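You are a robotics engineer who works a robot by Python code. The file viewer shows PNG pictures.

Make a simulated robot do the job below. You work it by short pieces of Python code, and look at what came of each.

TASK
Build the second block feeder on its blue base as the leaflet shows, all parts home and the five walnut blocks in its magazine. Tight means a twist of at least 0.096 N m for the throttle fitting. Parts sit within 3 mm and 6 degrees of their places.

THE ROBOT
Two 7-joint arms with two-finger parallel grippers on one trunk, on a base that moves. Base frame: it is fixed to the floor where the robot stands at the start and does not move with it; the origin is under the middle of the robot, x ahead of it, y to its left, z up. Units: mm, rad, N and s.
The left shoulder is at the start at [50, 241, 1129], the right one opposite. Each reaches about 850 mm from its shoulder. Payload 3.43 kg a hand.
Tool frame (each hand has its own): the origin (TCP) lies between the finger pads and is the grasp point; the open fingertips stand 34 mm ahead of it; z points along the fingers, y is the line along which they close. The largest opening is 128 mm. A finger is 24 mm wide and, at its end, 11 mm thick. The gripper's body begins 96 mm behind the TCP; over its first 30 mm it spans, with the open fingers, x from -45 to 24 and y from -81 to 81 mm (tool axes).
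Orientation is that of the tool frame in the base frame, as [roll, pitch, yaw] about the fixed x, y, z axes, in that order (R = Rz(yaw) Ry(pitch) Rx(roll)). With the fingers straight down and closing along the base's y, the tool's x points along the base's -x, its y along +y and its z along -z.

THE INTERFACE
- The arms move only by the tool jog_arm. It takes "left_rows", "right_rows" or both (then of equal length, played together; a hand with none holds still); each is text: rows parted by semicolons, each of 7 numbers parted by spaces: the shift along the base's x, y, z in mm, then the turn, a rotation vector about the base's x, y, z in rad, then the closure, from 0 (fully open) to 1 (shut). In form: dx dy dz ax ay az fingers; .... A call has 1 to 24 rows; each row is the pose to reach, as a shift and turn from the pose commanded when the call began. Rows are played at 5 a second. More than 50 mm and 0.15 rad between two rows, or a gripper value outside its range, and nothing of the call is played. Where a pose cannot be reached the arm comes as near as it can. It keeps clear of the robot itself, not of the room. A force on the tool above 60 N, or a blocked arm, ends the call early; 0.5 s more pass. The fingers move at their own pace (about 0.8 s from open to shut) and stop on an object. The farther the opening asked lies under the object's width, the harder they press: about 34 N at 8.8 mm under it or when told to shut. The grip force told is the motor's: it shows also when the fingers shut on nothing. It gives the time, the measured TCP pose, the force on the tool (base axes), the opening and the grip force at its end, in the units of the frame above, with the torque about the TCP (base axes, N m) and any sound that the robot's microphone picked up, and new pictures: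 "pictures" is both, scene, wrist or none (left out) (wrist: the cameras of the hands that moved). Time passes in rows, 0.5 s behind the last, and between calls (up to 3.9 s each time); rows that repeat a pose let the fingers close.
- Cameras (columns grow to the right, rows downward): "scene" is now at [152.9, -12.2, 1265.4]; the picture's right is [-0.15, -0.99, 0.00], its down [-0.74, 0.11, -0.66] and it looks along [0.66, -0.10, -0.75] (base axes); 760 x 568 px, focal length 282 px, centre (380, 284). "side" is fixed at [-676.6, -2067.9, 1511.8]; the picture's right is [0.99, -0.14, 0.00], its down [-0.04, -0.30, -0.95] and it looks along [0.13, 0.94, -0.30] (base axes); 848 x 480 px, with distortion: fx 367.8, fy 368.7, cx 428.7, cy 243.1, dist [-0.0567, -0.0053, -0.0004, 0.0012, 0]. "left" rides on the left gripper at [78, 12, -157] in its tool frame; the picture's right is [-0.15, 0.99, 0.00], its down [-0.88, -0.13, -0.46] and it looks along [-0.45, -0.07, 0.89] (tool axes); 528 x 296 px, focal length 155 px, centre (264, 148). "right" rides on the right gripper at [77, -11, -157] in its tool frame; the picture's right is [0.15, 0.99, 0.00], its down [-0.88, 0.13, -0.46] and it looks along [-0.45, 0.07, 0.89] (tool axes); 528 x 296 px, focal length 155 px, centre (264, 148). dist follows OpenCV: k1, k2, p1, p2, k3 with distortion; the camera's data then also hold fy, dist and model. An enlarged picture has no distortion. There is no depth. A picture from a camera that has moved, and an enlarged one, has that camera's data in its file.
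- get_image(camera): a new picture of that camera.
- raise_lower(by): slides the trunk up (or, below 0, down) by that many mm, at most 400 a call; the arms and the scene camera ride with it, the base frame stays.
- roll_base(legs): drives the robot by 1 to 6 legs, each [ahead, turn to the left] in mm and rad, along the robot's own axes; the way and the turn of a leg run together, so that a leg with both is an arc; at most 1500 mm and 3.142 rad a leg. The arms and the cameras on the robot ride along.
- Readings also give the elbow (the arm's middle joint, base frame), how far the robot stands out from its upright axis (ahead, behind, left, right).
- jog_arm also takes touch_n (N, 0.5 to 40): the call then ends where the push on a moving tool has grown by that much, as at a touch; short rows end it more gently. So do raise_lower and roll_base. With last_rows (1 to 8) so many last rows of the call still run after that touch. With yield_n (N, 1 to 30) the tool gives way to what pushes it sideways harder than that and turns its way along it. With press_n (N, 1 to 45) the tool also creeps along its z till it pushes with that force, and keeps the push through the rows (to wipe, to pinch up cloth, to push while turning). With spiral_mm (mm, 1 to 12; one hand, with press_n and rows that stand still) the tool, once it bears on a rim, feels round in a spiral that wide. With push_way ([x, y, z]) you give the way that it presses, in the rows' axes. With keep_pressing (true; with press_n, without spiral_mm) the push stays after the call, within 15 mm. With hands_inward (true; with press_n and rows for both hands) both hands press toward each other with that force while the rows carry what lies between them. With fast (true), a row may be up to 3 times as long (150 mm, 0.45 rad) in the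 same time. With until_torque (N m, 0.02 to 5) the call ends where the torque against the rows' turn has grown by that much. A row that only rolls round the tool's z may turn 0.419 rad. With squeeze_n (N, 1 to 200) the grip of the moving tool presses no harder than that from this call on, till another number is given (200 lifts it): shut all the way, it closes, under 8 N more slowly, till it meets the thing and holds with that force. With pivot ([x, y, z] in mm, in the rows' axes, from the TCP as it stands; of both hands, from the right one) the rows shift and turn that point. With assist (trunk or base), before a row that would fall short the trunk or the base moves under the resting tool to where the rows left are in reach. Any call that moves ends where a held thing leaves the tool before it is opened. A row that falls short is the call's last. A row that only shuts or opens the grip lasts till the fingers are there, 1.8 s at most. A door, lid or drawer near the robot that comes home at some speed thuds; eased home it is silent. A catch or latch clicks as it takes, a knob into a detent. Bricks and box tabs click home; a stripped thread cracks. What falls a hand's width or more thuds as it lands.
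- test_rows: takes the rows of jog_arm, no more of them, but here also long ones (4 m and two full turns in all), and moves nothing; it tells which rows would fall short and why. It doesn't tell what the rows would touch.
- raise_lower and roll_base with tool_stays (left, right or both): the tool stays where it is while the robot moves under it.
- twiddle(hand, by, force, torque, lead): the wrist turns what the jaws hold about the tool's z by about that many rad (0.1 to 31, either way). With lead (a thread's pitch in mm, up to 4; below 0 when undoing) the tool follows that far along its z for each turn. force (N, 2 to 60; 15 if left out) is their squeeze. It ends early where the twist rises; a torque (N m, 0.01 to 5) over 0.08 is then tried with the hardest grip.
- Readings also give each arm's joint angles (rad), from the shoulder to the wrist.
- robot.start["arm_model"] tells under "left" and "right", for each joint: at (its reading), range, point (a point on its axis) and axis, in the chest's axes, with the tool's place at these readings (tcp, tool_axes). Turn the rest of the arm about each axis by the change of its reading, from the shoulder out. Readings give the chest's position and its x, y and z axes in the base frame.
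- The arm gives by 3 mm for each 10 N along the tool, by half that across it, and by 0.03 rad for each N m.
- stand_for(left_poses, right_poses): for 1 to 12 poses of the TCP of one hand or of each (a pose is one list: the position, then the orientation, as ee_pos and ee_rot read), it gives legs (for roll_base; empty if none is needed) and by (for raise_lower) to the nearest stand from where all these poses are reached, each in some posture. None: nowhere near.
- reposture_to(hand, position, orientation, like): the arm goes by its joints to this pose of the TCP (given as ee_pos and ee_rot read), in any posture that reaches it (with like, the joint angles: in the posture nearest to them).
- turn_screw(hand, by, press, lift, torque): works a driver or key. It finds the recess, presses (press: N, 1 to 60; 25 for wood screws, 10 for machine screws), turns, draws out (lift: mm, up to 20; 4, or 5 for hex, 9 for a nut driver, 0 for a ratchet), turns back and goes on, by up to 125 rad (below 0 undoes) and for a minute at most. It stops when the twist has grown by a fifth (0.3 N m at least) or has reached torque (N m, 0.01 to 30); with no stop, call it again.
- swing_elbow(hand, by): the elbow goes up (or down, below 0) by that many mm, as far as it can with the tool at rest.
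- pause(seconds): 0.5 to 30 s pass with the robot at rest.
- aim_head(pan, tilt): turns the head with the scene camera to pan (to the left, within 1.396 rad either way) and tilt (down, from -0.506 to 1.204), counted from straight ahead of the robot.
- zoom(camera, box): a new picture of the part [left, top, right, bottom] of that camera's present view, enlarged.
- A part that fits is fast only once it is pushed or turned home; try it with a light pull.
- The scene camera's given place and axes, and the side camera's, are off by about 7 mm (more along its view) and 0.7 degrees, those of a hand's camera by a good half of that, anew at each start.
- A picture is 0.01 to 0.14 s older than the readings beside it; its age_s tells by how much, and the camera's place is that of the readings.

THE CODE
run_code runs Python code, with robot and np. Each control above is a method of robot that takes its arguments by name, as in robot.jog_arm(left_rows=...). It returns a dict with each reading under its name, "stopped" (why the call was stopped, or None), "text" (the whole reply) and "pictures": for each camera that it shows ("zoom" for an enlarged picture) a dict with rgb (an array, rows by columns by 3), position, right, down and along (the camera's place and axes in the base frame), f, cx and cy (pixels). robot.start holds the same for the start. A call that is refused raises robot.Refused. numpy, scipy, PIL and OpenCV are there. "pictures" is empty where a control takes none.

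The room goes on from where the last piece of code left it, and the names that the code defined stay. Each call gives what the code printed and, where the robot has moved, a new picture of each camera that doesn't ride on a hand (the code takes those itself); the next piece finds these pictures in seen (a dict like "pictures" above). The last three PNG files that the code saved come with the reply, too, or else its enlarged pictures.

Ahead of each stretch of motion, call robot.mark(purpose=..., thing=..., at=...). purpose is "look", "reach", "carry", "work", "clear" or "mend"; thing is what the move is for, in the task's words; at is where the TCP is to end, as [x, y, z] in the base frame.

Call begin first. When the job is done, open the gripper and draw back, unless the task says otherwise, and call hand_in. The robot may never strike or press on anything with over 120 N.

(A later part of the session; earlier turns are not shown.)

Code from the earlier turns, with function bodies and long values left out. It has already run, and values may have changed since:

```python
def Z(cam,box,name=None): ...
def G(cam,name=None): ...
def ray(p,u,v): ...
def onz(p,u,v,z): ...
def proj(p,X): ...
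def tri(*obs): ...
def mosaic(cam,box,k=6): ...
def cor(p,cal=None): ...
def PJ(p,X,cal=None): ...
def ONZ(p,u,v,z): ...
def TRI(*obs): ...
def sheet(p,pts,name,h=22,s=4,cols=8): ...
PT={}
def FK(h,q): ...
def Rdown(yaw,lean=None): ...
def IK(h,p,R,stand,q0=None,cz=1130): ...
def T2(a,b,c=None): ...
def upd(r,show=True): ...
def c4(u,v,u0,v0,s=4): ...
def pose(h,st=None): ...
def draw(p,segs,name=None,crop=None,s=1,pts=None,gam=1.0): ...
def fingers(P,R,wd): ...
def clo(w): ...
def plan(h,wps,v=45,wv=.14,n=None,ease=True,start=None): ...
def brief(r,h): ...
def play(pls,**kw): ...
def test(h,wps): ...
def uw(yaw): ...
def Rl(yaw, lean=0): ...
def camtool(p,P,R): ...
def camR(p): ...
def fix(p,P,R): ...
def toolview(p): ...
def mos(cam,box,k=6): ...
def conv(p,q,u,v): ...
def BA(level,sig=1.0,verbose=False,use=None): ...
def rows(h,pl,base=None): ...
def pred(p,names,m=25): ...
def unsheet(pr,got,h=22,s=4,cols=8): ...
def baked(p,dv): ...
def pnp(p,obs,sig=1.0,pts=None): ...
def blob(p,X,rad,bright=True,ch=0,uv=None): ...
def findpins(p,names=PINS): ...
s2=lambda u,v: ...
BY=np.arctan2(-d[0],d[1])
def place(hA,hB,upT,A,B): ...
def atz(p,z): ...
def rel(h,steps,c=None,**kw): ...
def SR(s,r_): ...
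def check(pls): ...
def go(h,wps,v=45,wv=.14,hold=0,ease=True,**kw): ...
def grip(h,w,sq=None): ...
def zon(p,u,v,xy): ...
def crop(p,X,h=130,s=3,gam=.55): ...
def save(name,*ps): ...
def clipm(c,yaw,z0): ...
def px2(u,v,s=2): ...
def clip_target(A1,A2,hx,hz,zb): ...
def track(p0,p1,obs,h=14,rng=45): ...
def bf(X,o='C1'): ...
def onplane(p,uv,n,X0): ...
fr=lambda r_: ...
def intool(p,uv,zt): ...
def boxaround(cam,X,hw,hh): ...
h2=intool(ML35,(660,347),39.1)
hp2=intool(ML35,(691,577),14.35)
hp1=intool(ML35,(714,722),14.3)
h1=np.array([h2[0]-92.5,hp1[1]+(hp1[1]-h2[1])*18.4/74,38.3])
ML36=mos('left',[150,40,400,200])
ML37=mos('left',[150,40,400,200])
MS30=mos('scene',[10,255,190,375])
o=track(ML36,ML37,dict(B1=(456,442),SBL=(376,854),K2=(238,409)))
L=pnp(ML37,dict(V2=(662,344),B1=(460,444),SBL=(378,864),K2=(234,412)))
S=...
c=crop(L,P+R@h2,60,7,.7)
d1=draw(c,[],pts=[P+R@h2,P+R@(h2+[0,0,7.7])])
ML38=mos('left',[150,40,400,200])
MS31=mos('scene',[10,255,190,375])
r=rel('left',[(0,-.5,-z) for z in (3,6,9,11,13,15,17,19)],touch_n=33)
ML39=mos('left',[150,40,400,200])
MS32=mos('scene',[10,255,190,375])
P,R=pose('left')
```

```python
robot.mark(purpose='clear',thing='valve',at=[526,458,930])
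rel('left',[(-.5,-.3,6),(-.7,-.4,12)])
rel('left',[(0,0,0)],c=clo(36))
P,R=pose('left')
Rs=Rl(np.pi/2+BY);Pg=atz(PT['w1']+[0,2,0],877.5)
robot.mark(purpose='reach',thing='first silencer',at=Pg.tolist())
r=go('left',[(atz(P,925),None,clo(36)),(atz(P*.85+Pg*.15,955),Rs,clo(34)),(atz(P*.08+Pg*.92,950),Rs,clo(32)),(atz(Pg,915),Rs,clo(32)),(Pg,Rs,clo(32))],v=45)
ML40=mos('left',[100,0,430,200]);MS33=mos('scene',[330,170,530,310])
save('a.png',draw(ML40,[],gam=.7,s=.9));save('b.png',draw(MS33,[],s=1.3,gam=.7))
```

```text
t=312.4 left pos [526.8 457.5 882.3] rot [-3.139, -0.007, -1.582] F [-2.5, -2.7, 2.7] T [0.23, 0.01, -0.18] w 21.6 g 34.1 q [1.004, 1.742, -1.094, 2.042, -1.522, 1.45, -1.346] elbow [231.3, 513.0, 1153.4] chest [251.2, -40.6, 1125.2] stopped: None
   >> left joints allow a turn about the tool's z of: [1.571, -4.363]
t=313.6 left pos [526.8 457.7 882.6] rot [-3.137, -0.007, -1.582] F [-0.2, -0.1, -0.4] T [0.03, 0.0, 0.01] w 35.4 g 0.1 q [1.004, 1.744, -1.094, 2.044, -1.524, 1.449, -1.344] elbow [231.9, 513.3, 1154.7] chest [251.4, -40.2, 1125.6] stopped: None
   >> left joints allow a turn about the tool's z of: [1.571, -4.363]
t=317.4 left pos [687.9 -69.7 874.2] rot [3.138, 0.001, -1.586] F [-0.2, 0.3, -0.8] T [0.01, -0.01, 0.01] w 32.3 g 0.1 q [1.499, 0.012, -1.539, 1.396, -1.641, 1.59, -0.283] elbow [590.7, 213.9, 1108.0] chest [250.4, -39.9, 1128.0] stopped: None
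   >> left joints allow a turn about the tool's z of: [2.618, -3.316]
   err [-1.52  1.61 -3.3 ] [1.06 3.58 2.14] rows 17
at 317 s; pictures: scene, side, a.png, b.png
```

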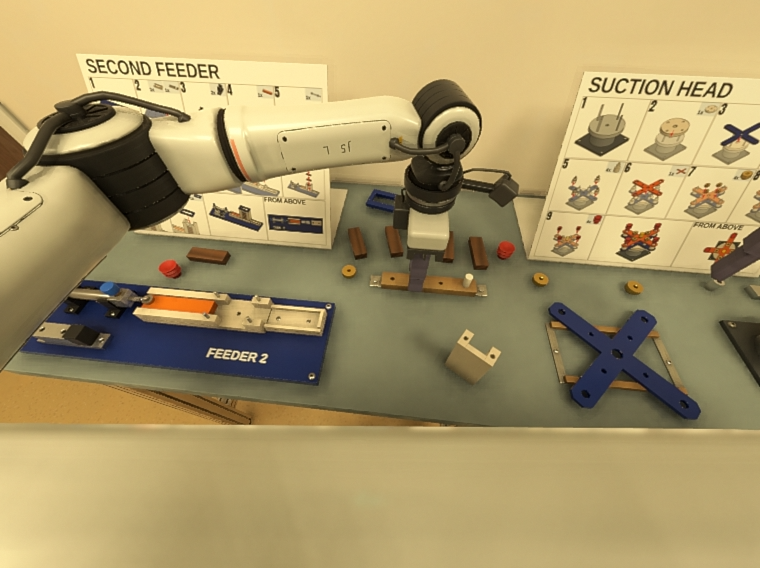

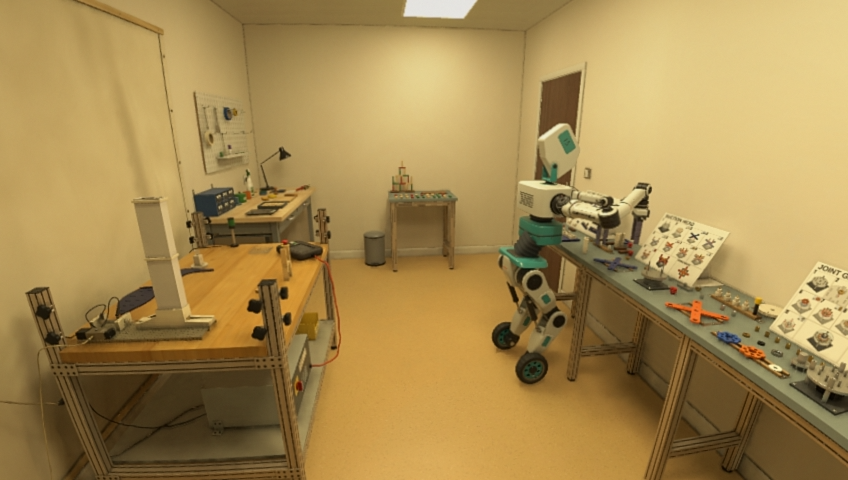

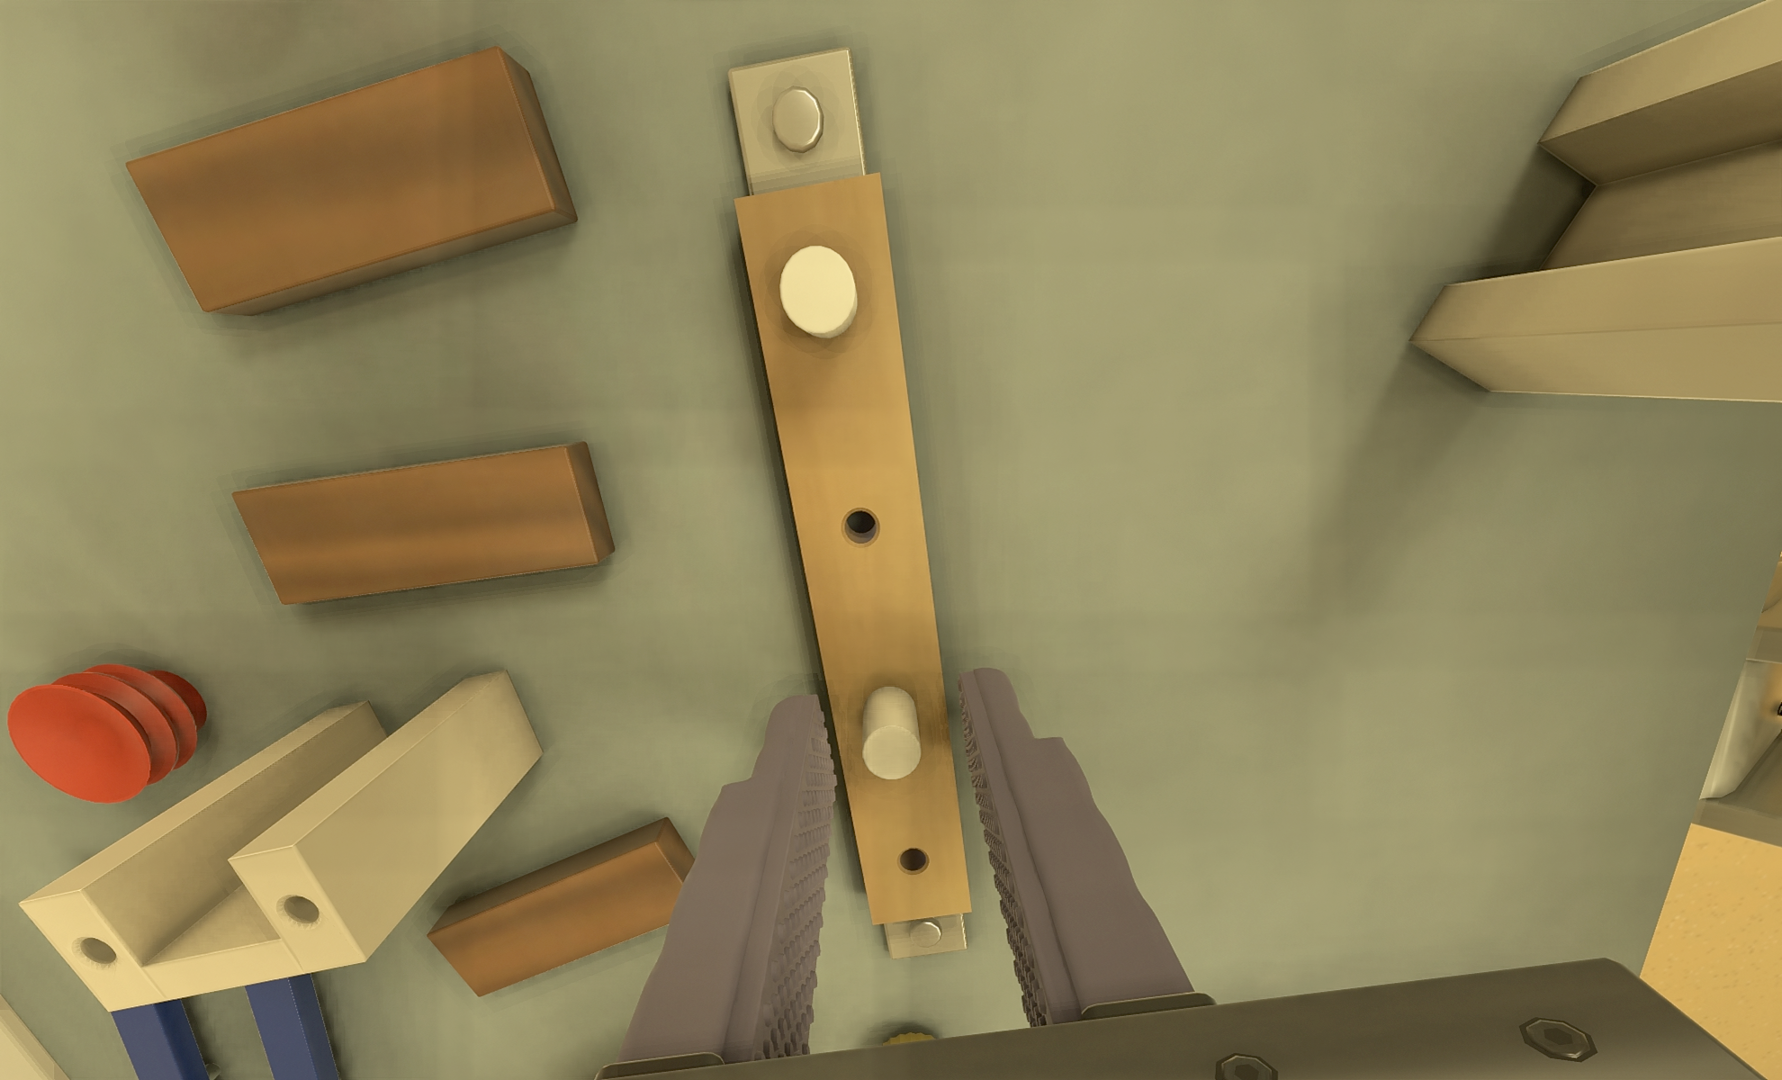

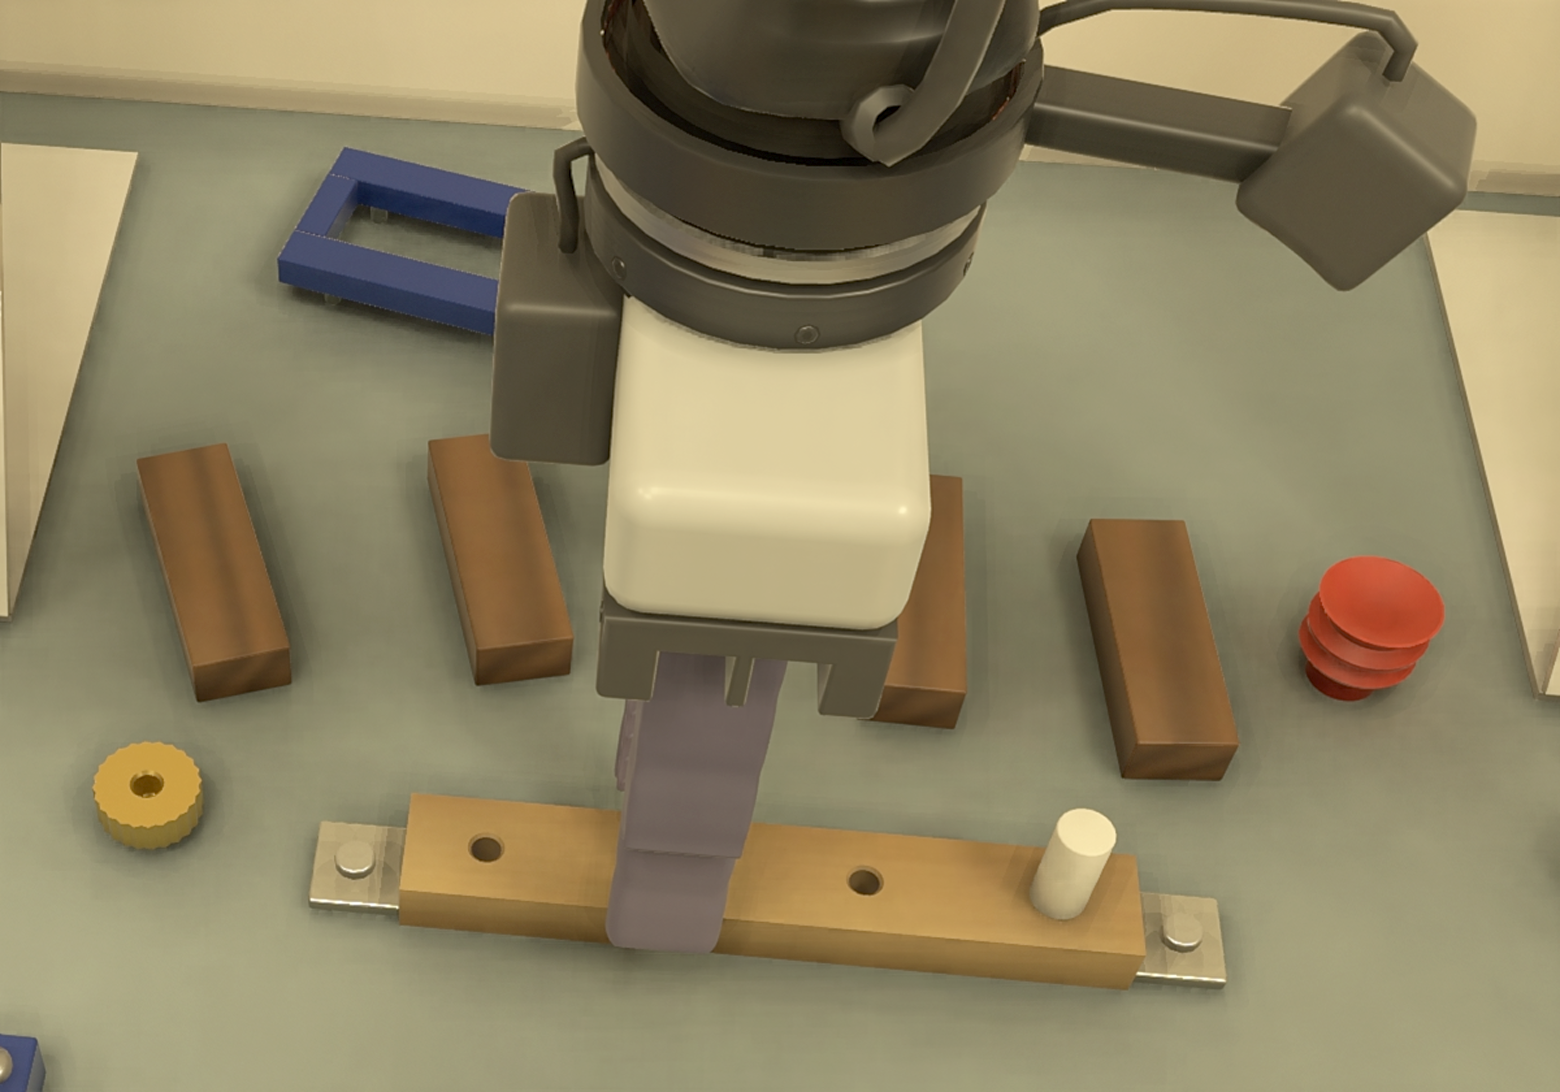

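```python
PT['rh1']=atz(PT['k1'],835.6);PT['rh2']=atz(PT['k2'],835.6)
L40=L=pnp(ML40,{k:px2(*v,.9) for k,v in dict(w1=(891,752),w2=(818,290),rs1=(925,932),rh1=(913,860),rh2=(861,526)).items()})
S33=S=pnp(MS33,{k:px2(*v,1.3) for k,v in dict(w2=(1085,832),rs1=(354,857),rh1=(486,848),rh2=(866,881),nut=(147,783)).items()})
P,R=L['tool'];print(P,R.T@(PT['w1']-P),ONZ(L,*px2(891,752,.9),860.2),ONZ(L,*px2(889,712,.9),835.6))
print(TRI((L,*px2(818,290,.9)),(S,*px2(1085,832,1.3))),TRI((L,*px2(861,526,.9)),(S,*px2(866,881,1.3))),TRI((L,*px2(913,860,.9)),(S,*px2(486,848,1.3))))
```

```text
pnp left dv [-0.86 -0.55 -0.55] [ 0.44  1.08 -2.3 ] res {'w1': [-0.3, -0.6], 'w2': [-0.9, -0.5], 'rs1': [1.0, -1.5], 'rh1': [1.3, 1.0], 'rh2': [-0.3, 1.5]}
pnp scene dv [ 0.55 -0.18 -0.2 ] [ 0.16  0.59 -0.73] res {'w2': [0.5, 0.5], 'rs1': [0.4, 2.8], 'rh1': [0.3, -0.9], 'rh2': [-0.7, -1.7], 'nut': [-0.4, -0.0]}
[688.7  -70.46 874.1 ] [ 2.83 -0.82 13.86] [689.37 -73.16 860.2 ] [689.4  -72.96 835.6 ]
(array([ 687.76, -161.22,  860.55]), [0.1, 0.1]) (array([ 688.37, -117.58,  835.01]), [0.1, 0.1]) (array([689.94, -29.26, 834.77]), [0.0, 0.0])
at 317 s; pictures: none, as the robot has not moved
```

```python
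rel('left',[(.8,-.3,3.3)])
grip('left',0)
ML41=mos('left',[190,0,340,190])
L=pnp(ML41,{k:tuple(np.array(px2(*v,.9))+[-540,0]+PJ(ML41,PT[k])-PJ(ML40,PT[k])+[540,0]) for k,v in dict(w2=(818,290)).items()})
save('a.png',draw(ML41,[],gam=.7,s=1))
```

```text
t=317.9 left pos [691.2 -71.1 878.4] rot [3.14, 0.001, -1.586] F [-0.2, -1.1, -0.3] T [-0.01, -0.05, -0.04] w 32.3 g 0.1 q [1.506, 0.009, -1.534, 1.391, -1.637, 1.595, -0.286] elbow [593.9, 210.9, 1109.2] chest [250.4, -39.9, 1128.0] stopped: None
   >> left joints allow a turn about the tool's z of: [2.618, -3.316]
t=318.7 left pos [689.6 -70.8 878.7] rot [3.14, 0.001, -1.586] F [0.3, -0.4, -0.1] T [0.04, -0.01, 0.0] w 11.5 g 33.6 q [1.506, 0.01, -1.534, 1.396, -1.637, 1.595, -0.281] elbow [593.9, 210.9, 1109.2] chest [250.4, -39.9, 1128.0] stopped: None
   >> left joints allow a turn about the tool's z of: [2.618, -3.316]
pnp left dv [-1.01 -0.7  -0.45] [ 0.31 -0.31 -0.17] res {'w2': [-0.1, -0.1]}
at 319 s; pictures: scene, side, a.png
```

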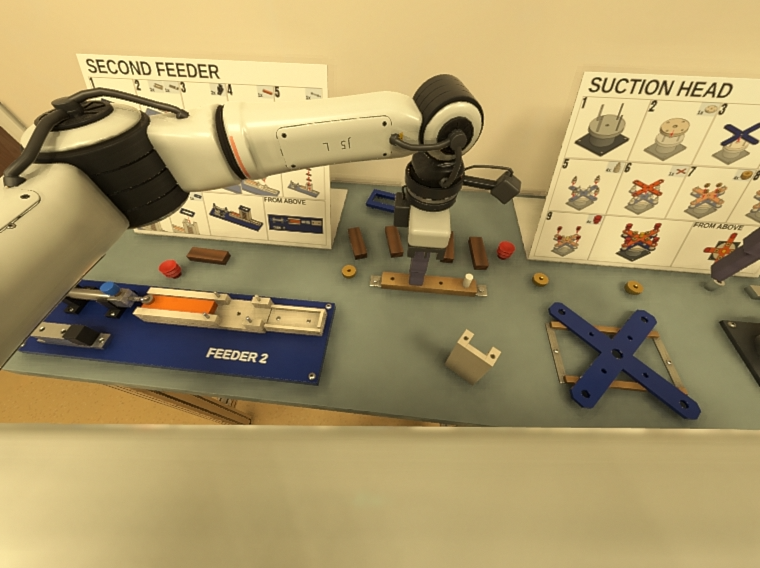

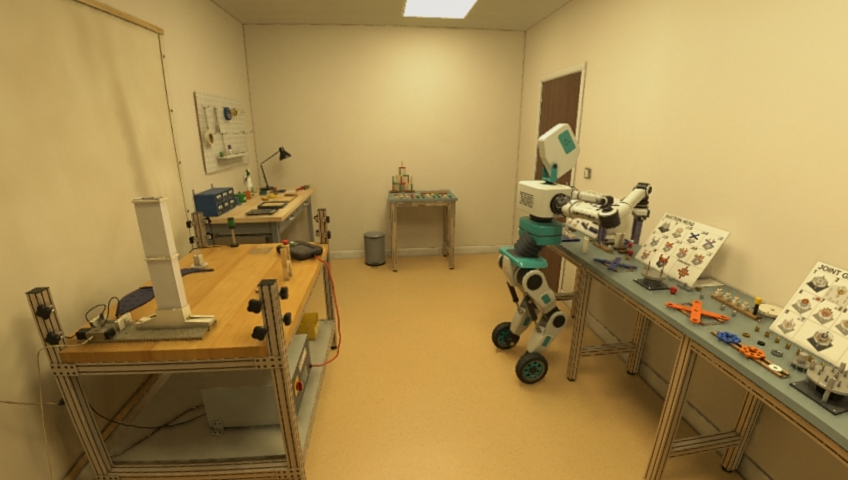

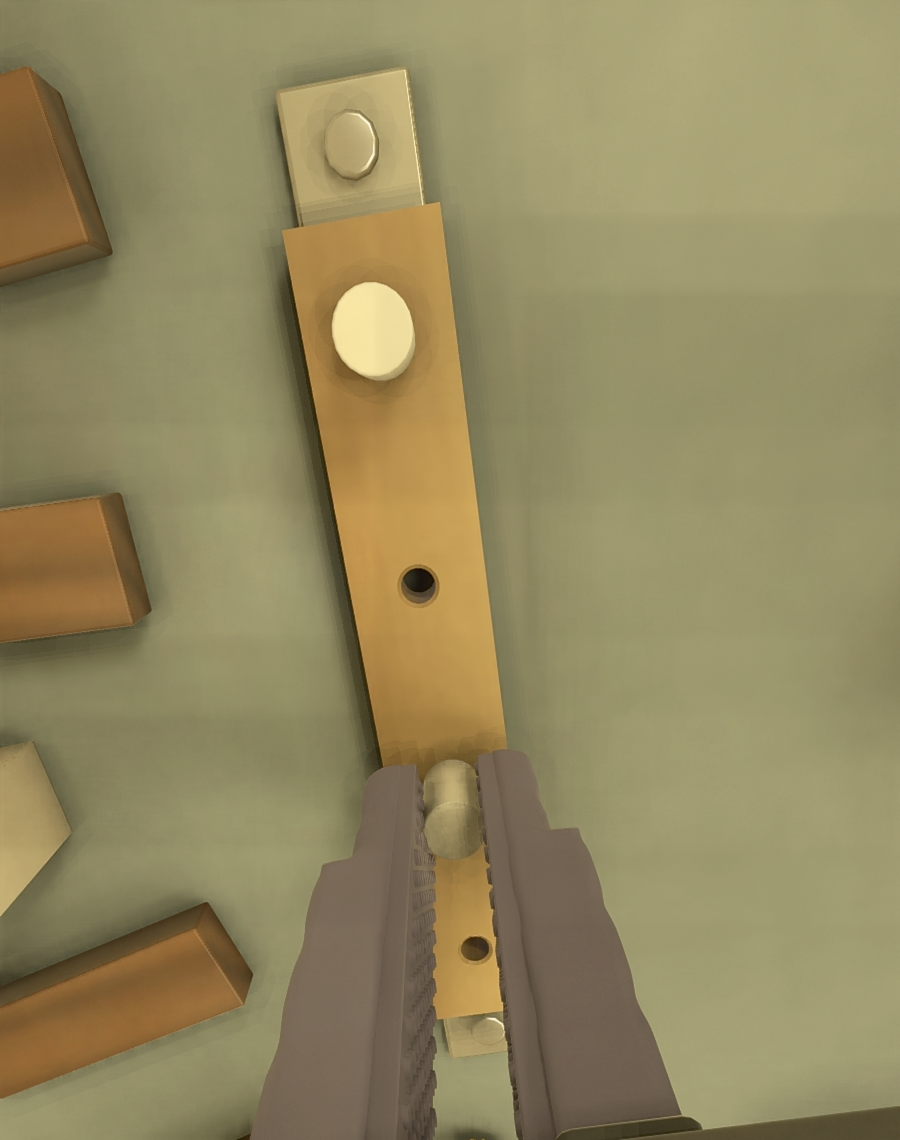

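```python
ht=intool(ML41,(454,830),18.3);print(ht)
PT['VP1']=np.array([526.9,486.3,867.4]);PT['VP2']=np.array([526.3,452.4,867.4])
P,R=pose('left');Rs=Rl(np.pi/2+BY)
Ph=PT['VP1']-Rs@np.array([ht[0],0,42.9])+[0,0,16]
robot.mark(purpose='carry',thing='first silencer',at=(Ph-[0,0,16]).tolist())
r=go('left',[(atz(P,892),None,None),(atz(P,925),None,None),(atz(P*.88+Ph*.12,965),Rs,None),(atz(P*.08+Ph*.92,965),Rs,None),(Ph,Rs,None)],v=42)
ML42=mos('left',[150,40,400,200]);MS34=mos('scene',[0,255,190,375])
save('a.png',draw(ML42,[],gam=.7));save('b.png',draw(MS34,[],s=1.5,gam=.7))
```

```text
[ 1.83 -0.03 18.3 ]
t=322.9 left pos [527.7 487.6 926.2] rot [3.14, 0.001, -1.586] F [-0.1, -0.4, -0.3] T [0.0, 0.06, 0.02] w 11.5 g 34.5 q [1.386, 1.724, -1.281, 1.941, -1.504, 1.665, -1.442] elbow [229.6, 509.9, 1132.8] chest [250.8, -40.0, 1123.3] stopped: None
   >> left joints allow a turn about the tool's z of: [1.571, -4.363]
   err [ 0.77 -0.53 -0.1 ] [1.03 1.58 2.14] rows 17
at 323 s; pictures: scene, side, a.png, b.png
```

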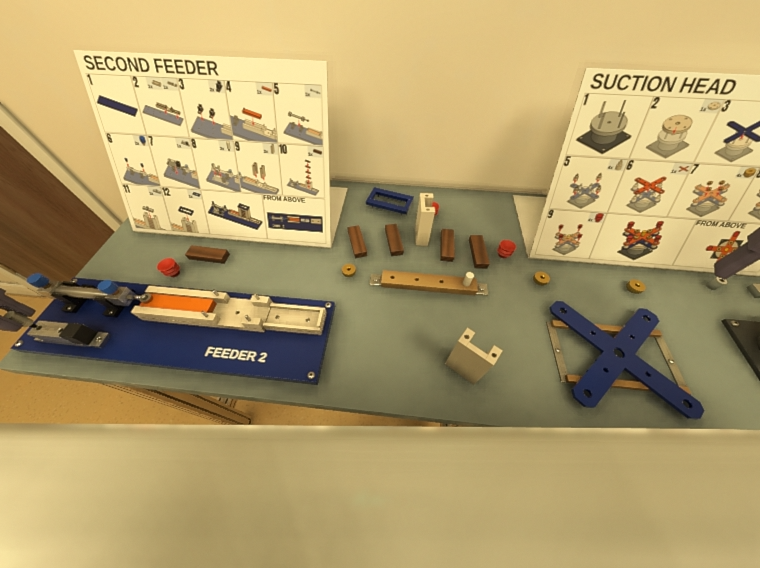

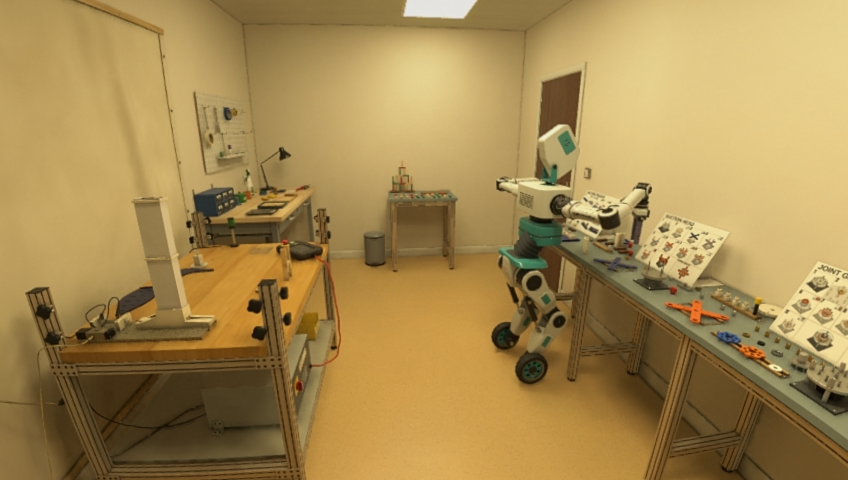

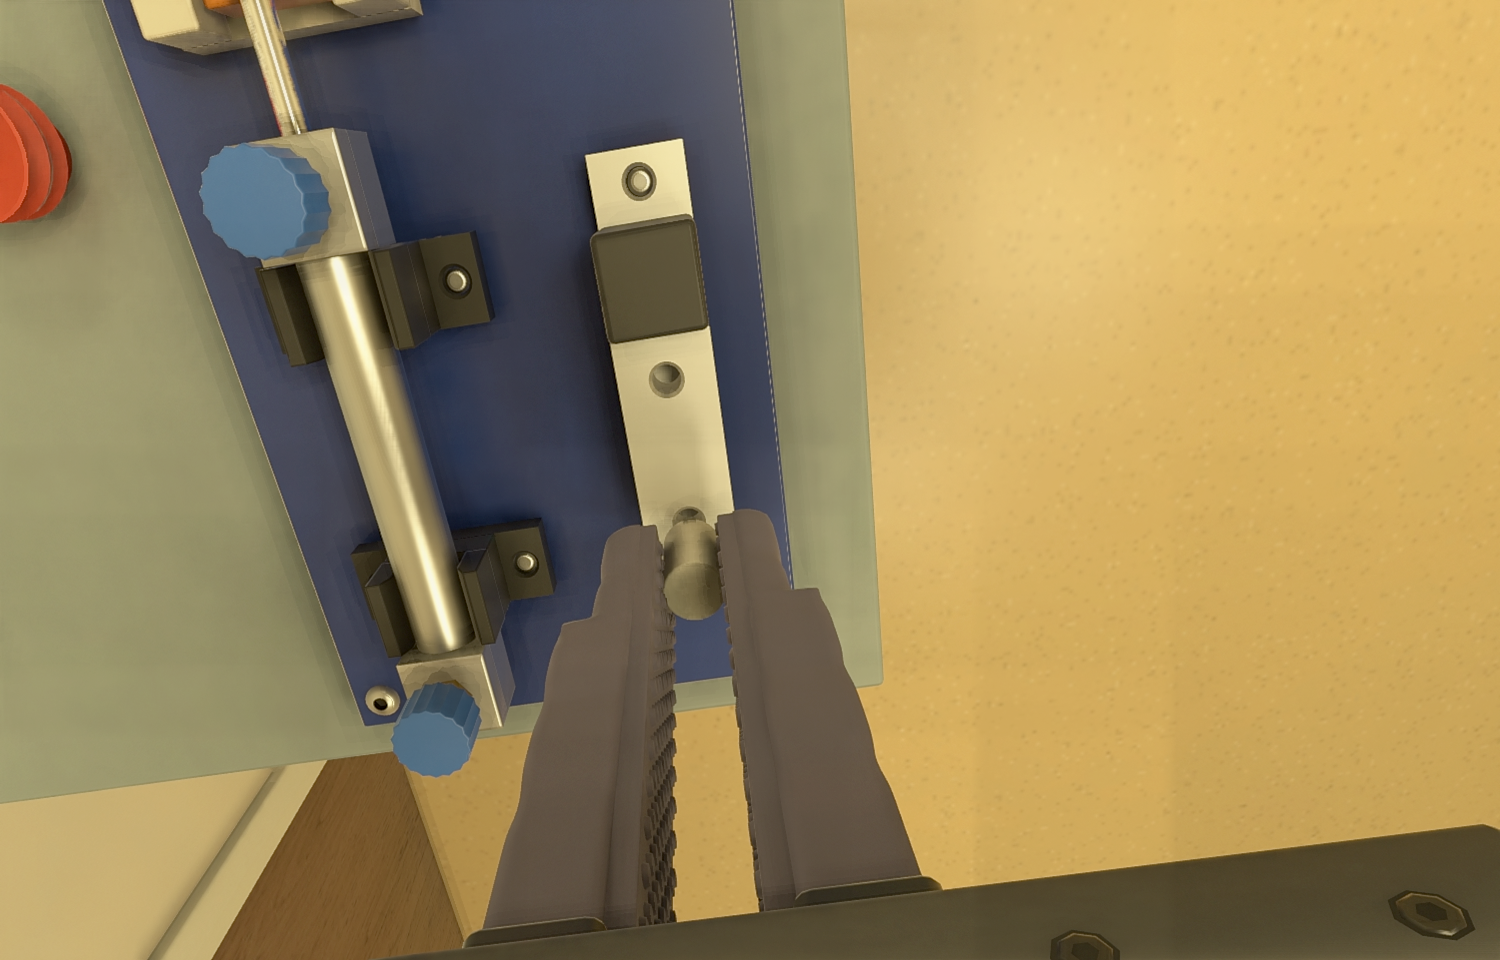

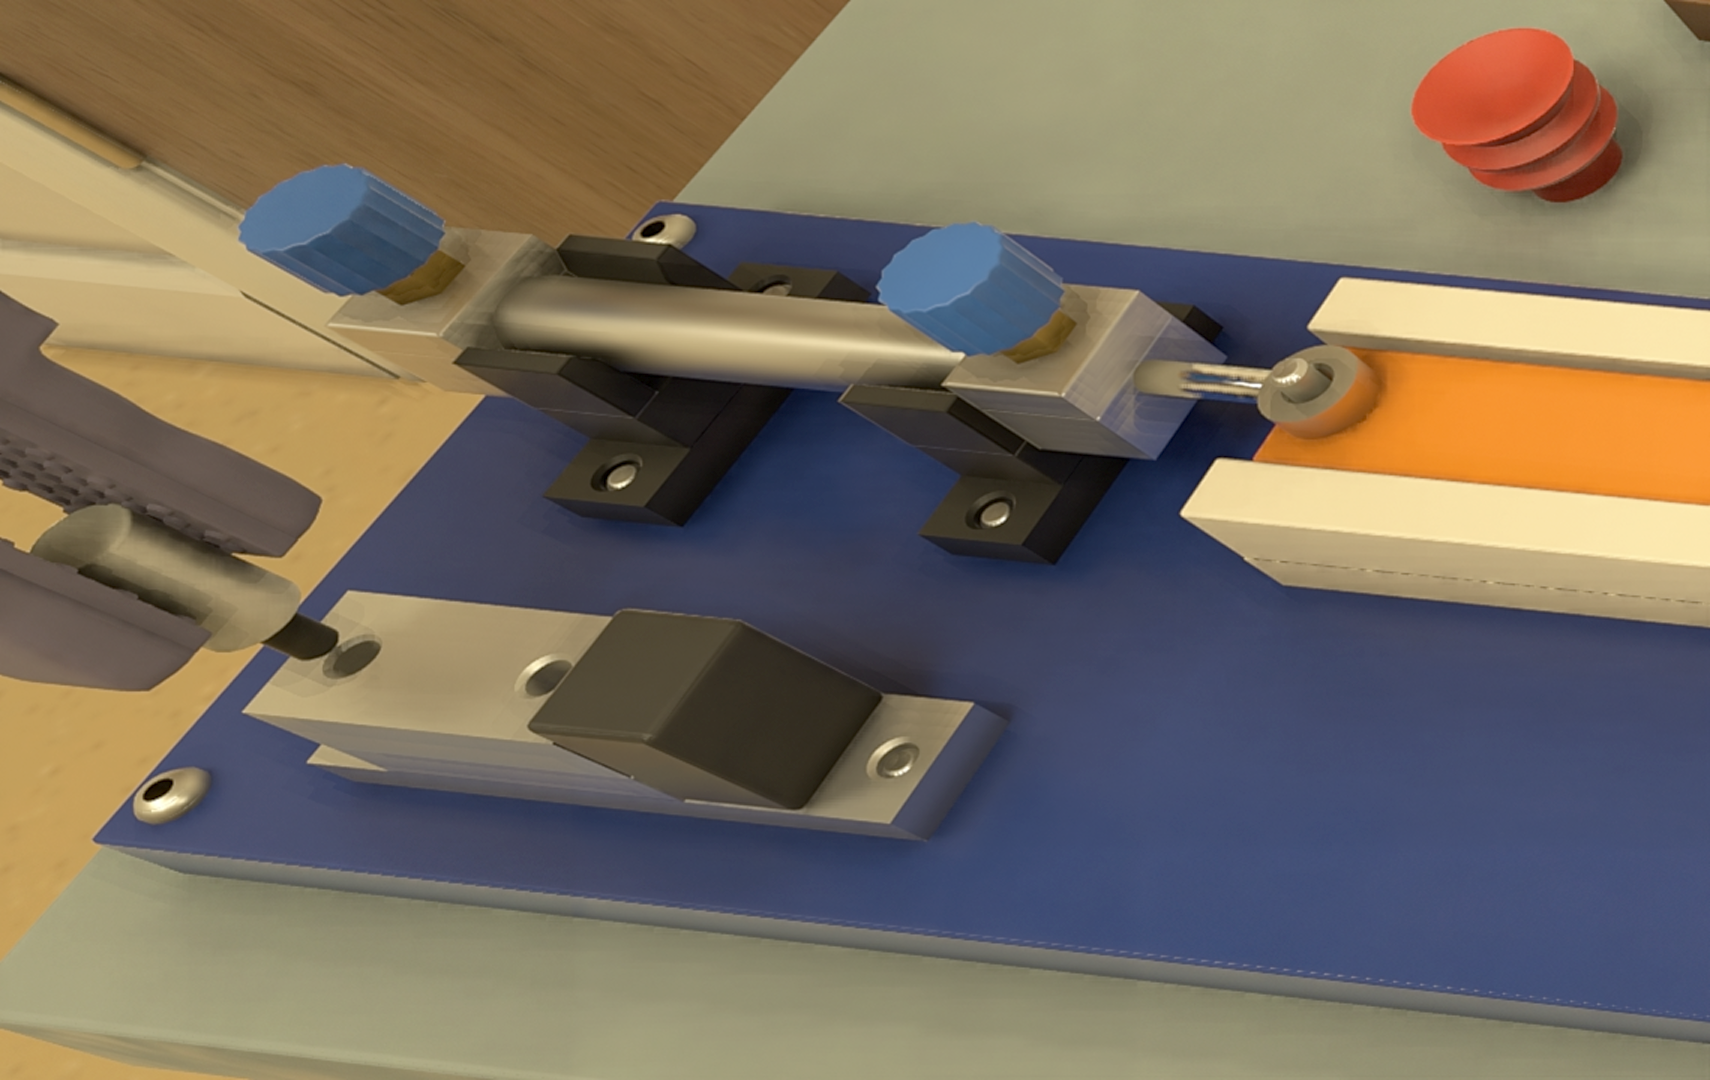

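```python
L=pnp(ML42,dict(V2=(639,181),B1=(456,281),A1=(526,563),SBL=(381,704),K2=(255,201),K1=(430,740)))
S=pnp(MS34,{k:px2(*v,1.5) for k,v in dict(A1=(620,476),B1=(995,513),SFL=(158,790),SBL=(653,228),K2=(942,268),K1=(308,209),V2=(897,760)).items()})
P,R=L['tool'];print(P,P+R@ht)
print('top',TRI((L,693,590),(S,*px2(82,539,1.5))))
print('vp1',TRI((L,688,522),(S,*px2(352,656,1.5))));print('vp2',TRI((L,666,379),(S,*px2(546,675,1.5))))
T=P+R@ht;print('tip',zon(S,*px2(314,640,1.5),T[:2]))
c=crop(S,PT['VP1']+[0,0,15],150,3.5,.7)
save('a.png',draw(c,[(T,T-[0,0,34]),(PT['VP1'],PT['VP1']+[0,0,40],(0,255,255))],pts=[T,T-[0,0,24.6],T-[0,0,34]]))
c=crop(L,PT['VP1']+[0,0,15],90,5,.7)
save('b.png',draw(c,[(T,T-[0,0,34]),(PT['VP1'],PT['VP1']+[0,0,40],(0,255,255))],pts=[T,T-[0,0,24.6],PT['VP1']]))
```

```text
pnp left dv [ 1.39  1.32 -0.48] [ 0.81  1.18 -0.35] res {'V2': [0.2, -0.2], 'B1': [1.4, -0.4], 'A1': [-0.3, -2.4], 'SBL': [-0.0, -0.6], 'K2': [-0.9, 1.1], 'K1': [0.3, 2.1]}
pnp scene dv [ 2.08  0.11 -0.49] [-0.23 -0.5   0.4 ] res {'A1': [2.7, 0.8], 'B1': [0.5, 1.2], 'SFL': [-1.4, -1.6], 'SBL': [-1.1, 0.5], 'K2': [-0.5, -0.8], 'K1': [-0.4, -1.5], 'V2': [1.7, 1.3]}
[526.34 488.69 926.89] [526.27 486.83 908.59]
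top (array([526.53, 487.11, 907.87]), [0.0, 0.0])
vp1 (array([526.75, 487.05, 866.88]), [0.1, 0.1])
vp2 (array([526.24, 452.6 , 866.93]), [0.1, 0.1])
tip [526.51 486.77 873.26]
at 323 s; pictures: a.png, b.png
```

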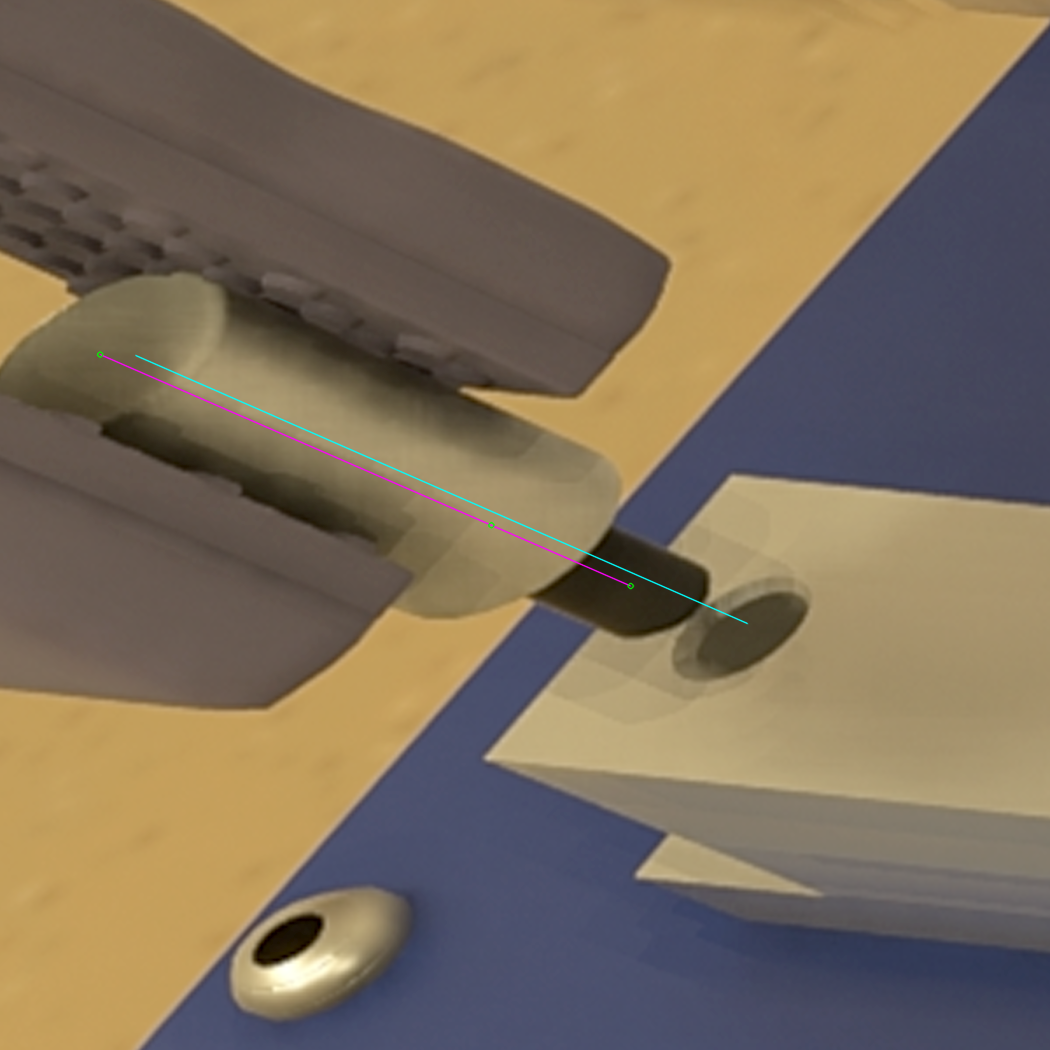

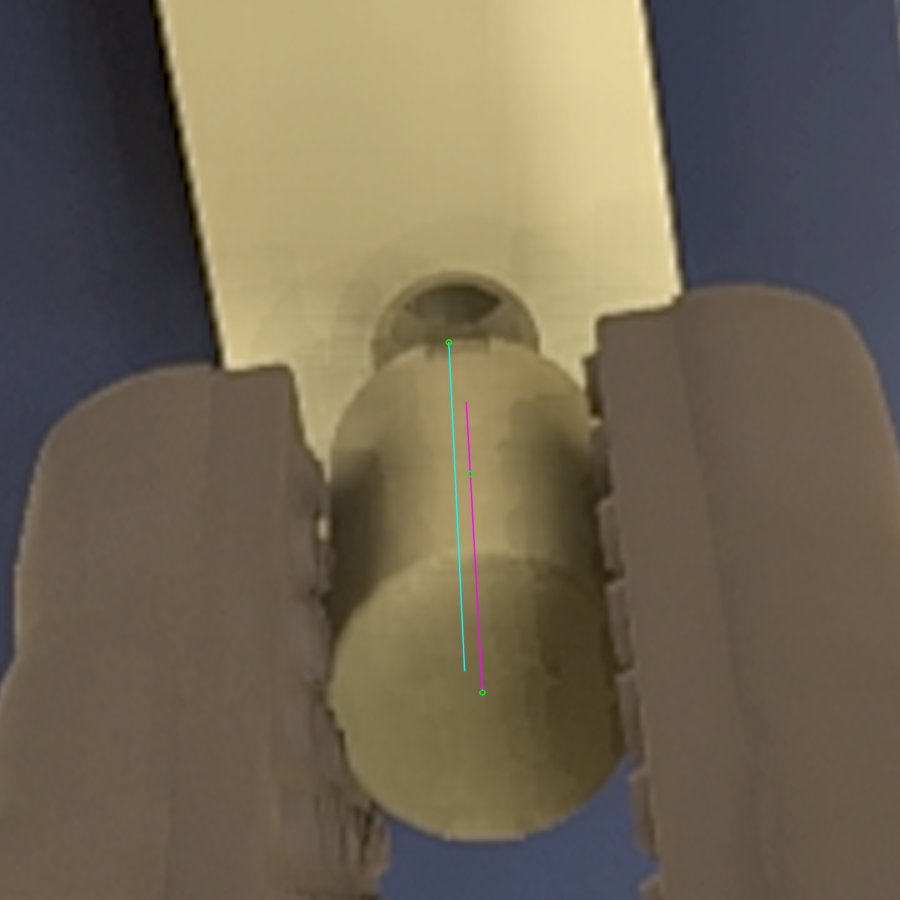

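```python
r=rel('left',[(.2,0,-z) for z in (3,6,8.5,11,14,17,20,23,25)],touch_n=24)
ML43=mos('left',[150,40,400,200]);MS35=mos('scene',[0,255,190,375])
save('a.png',draw(ML43,[],gam=.7));save('b.png',draw(MS35,[],s=1.5,gam=.7))
```

```text
t=325.1 left pos [527.1 487.4 911.1] rot [-3.141, 0.004, -1.582] F [-1.5, 2.6, 21.6] T [0.04, 0.07, -0.02] w 11.5 g 34.2 q [1.356, 1.731, -1.309, 1.95, -1.524, 1.604, -1.44] elbow [229.4, 509.2, 1136.9] chest [249.9, -40.0, 1123.4] stopped: None
   >> left joints allow a turn about the tool's z of: [1.571, -4.363] | heard: snap
at 325 s; pictures: scene, side, a.png, b.png
```

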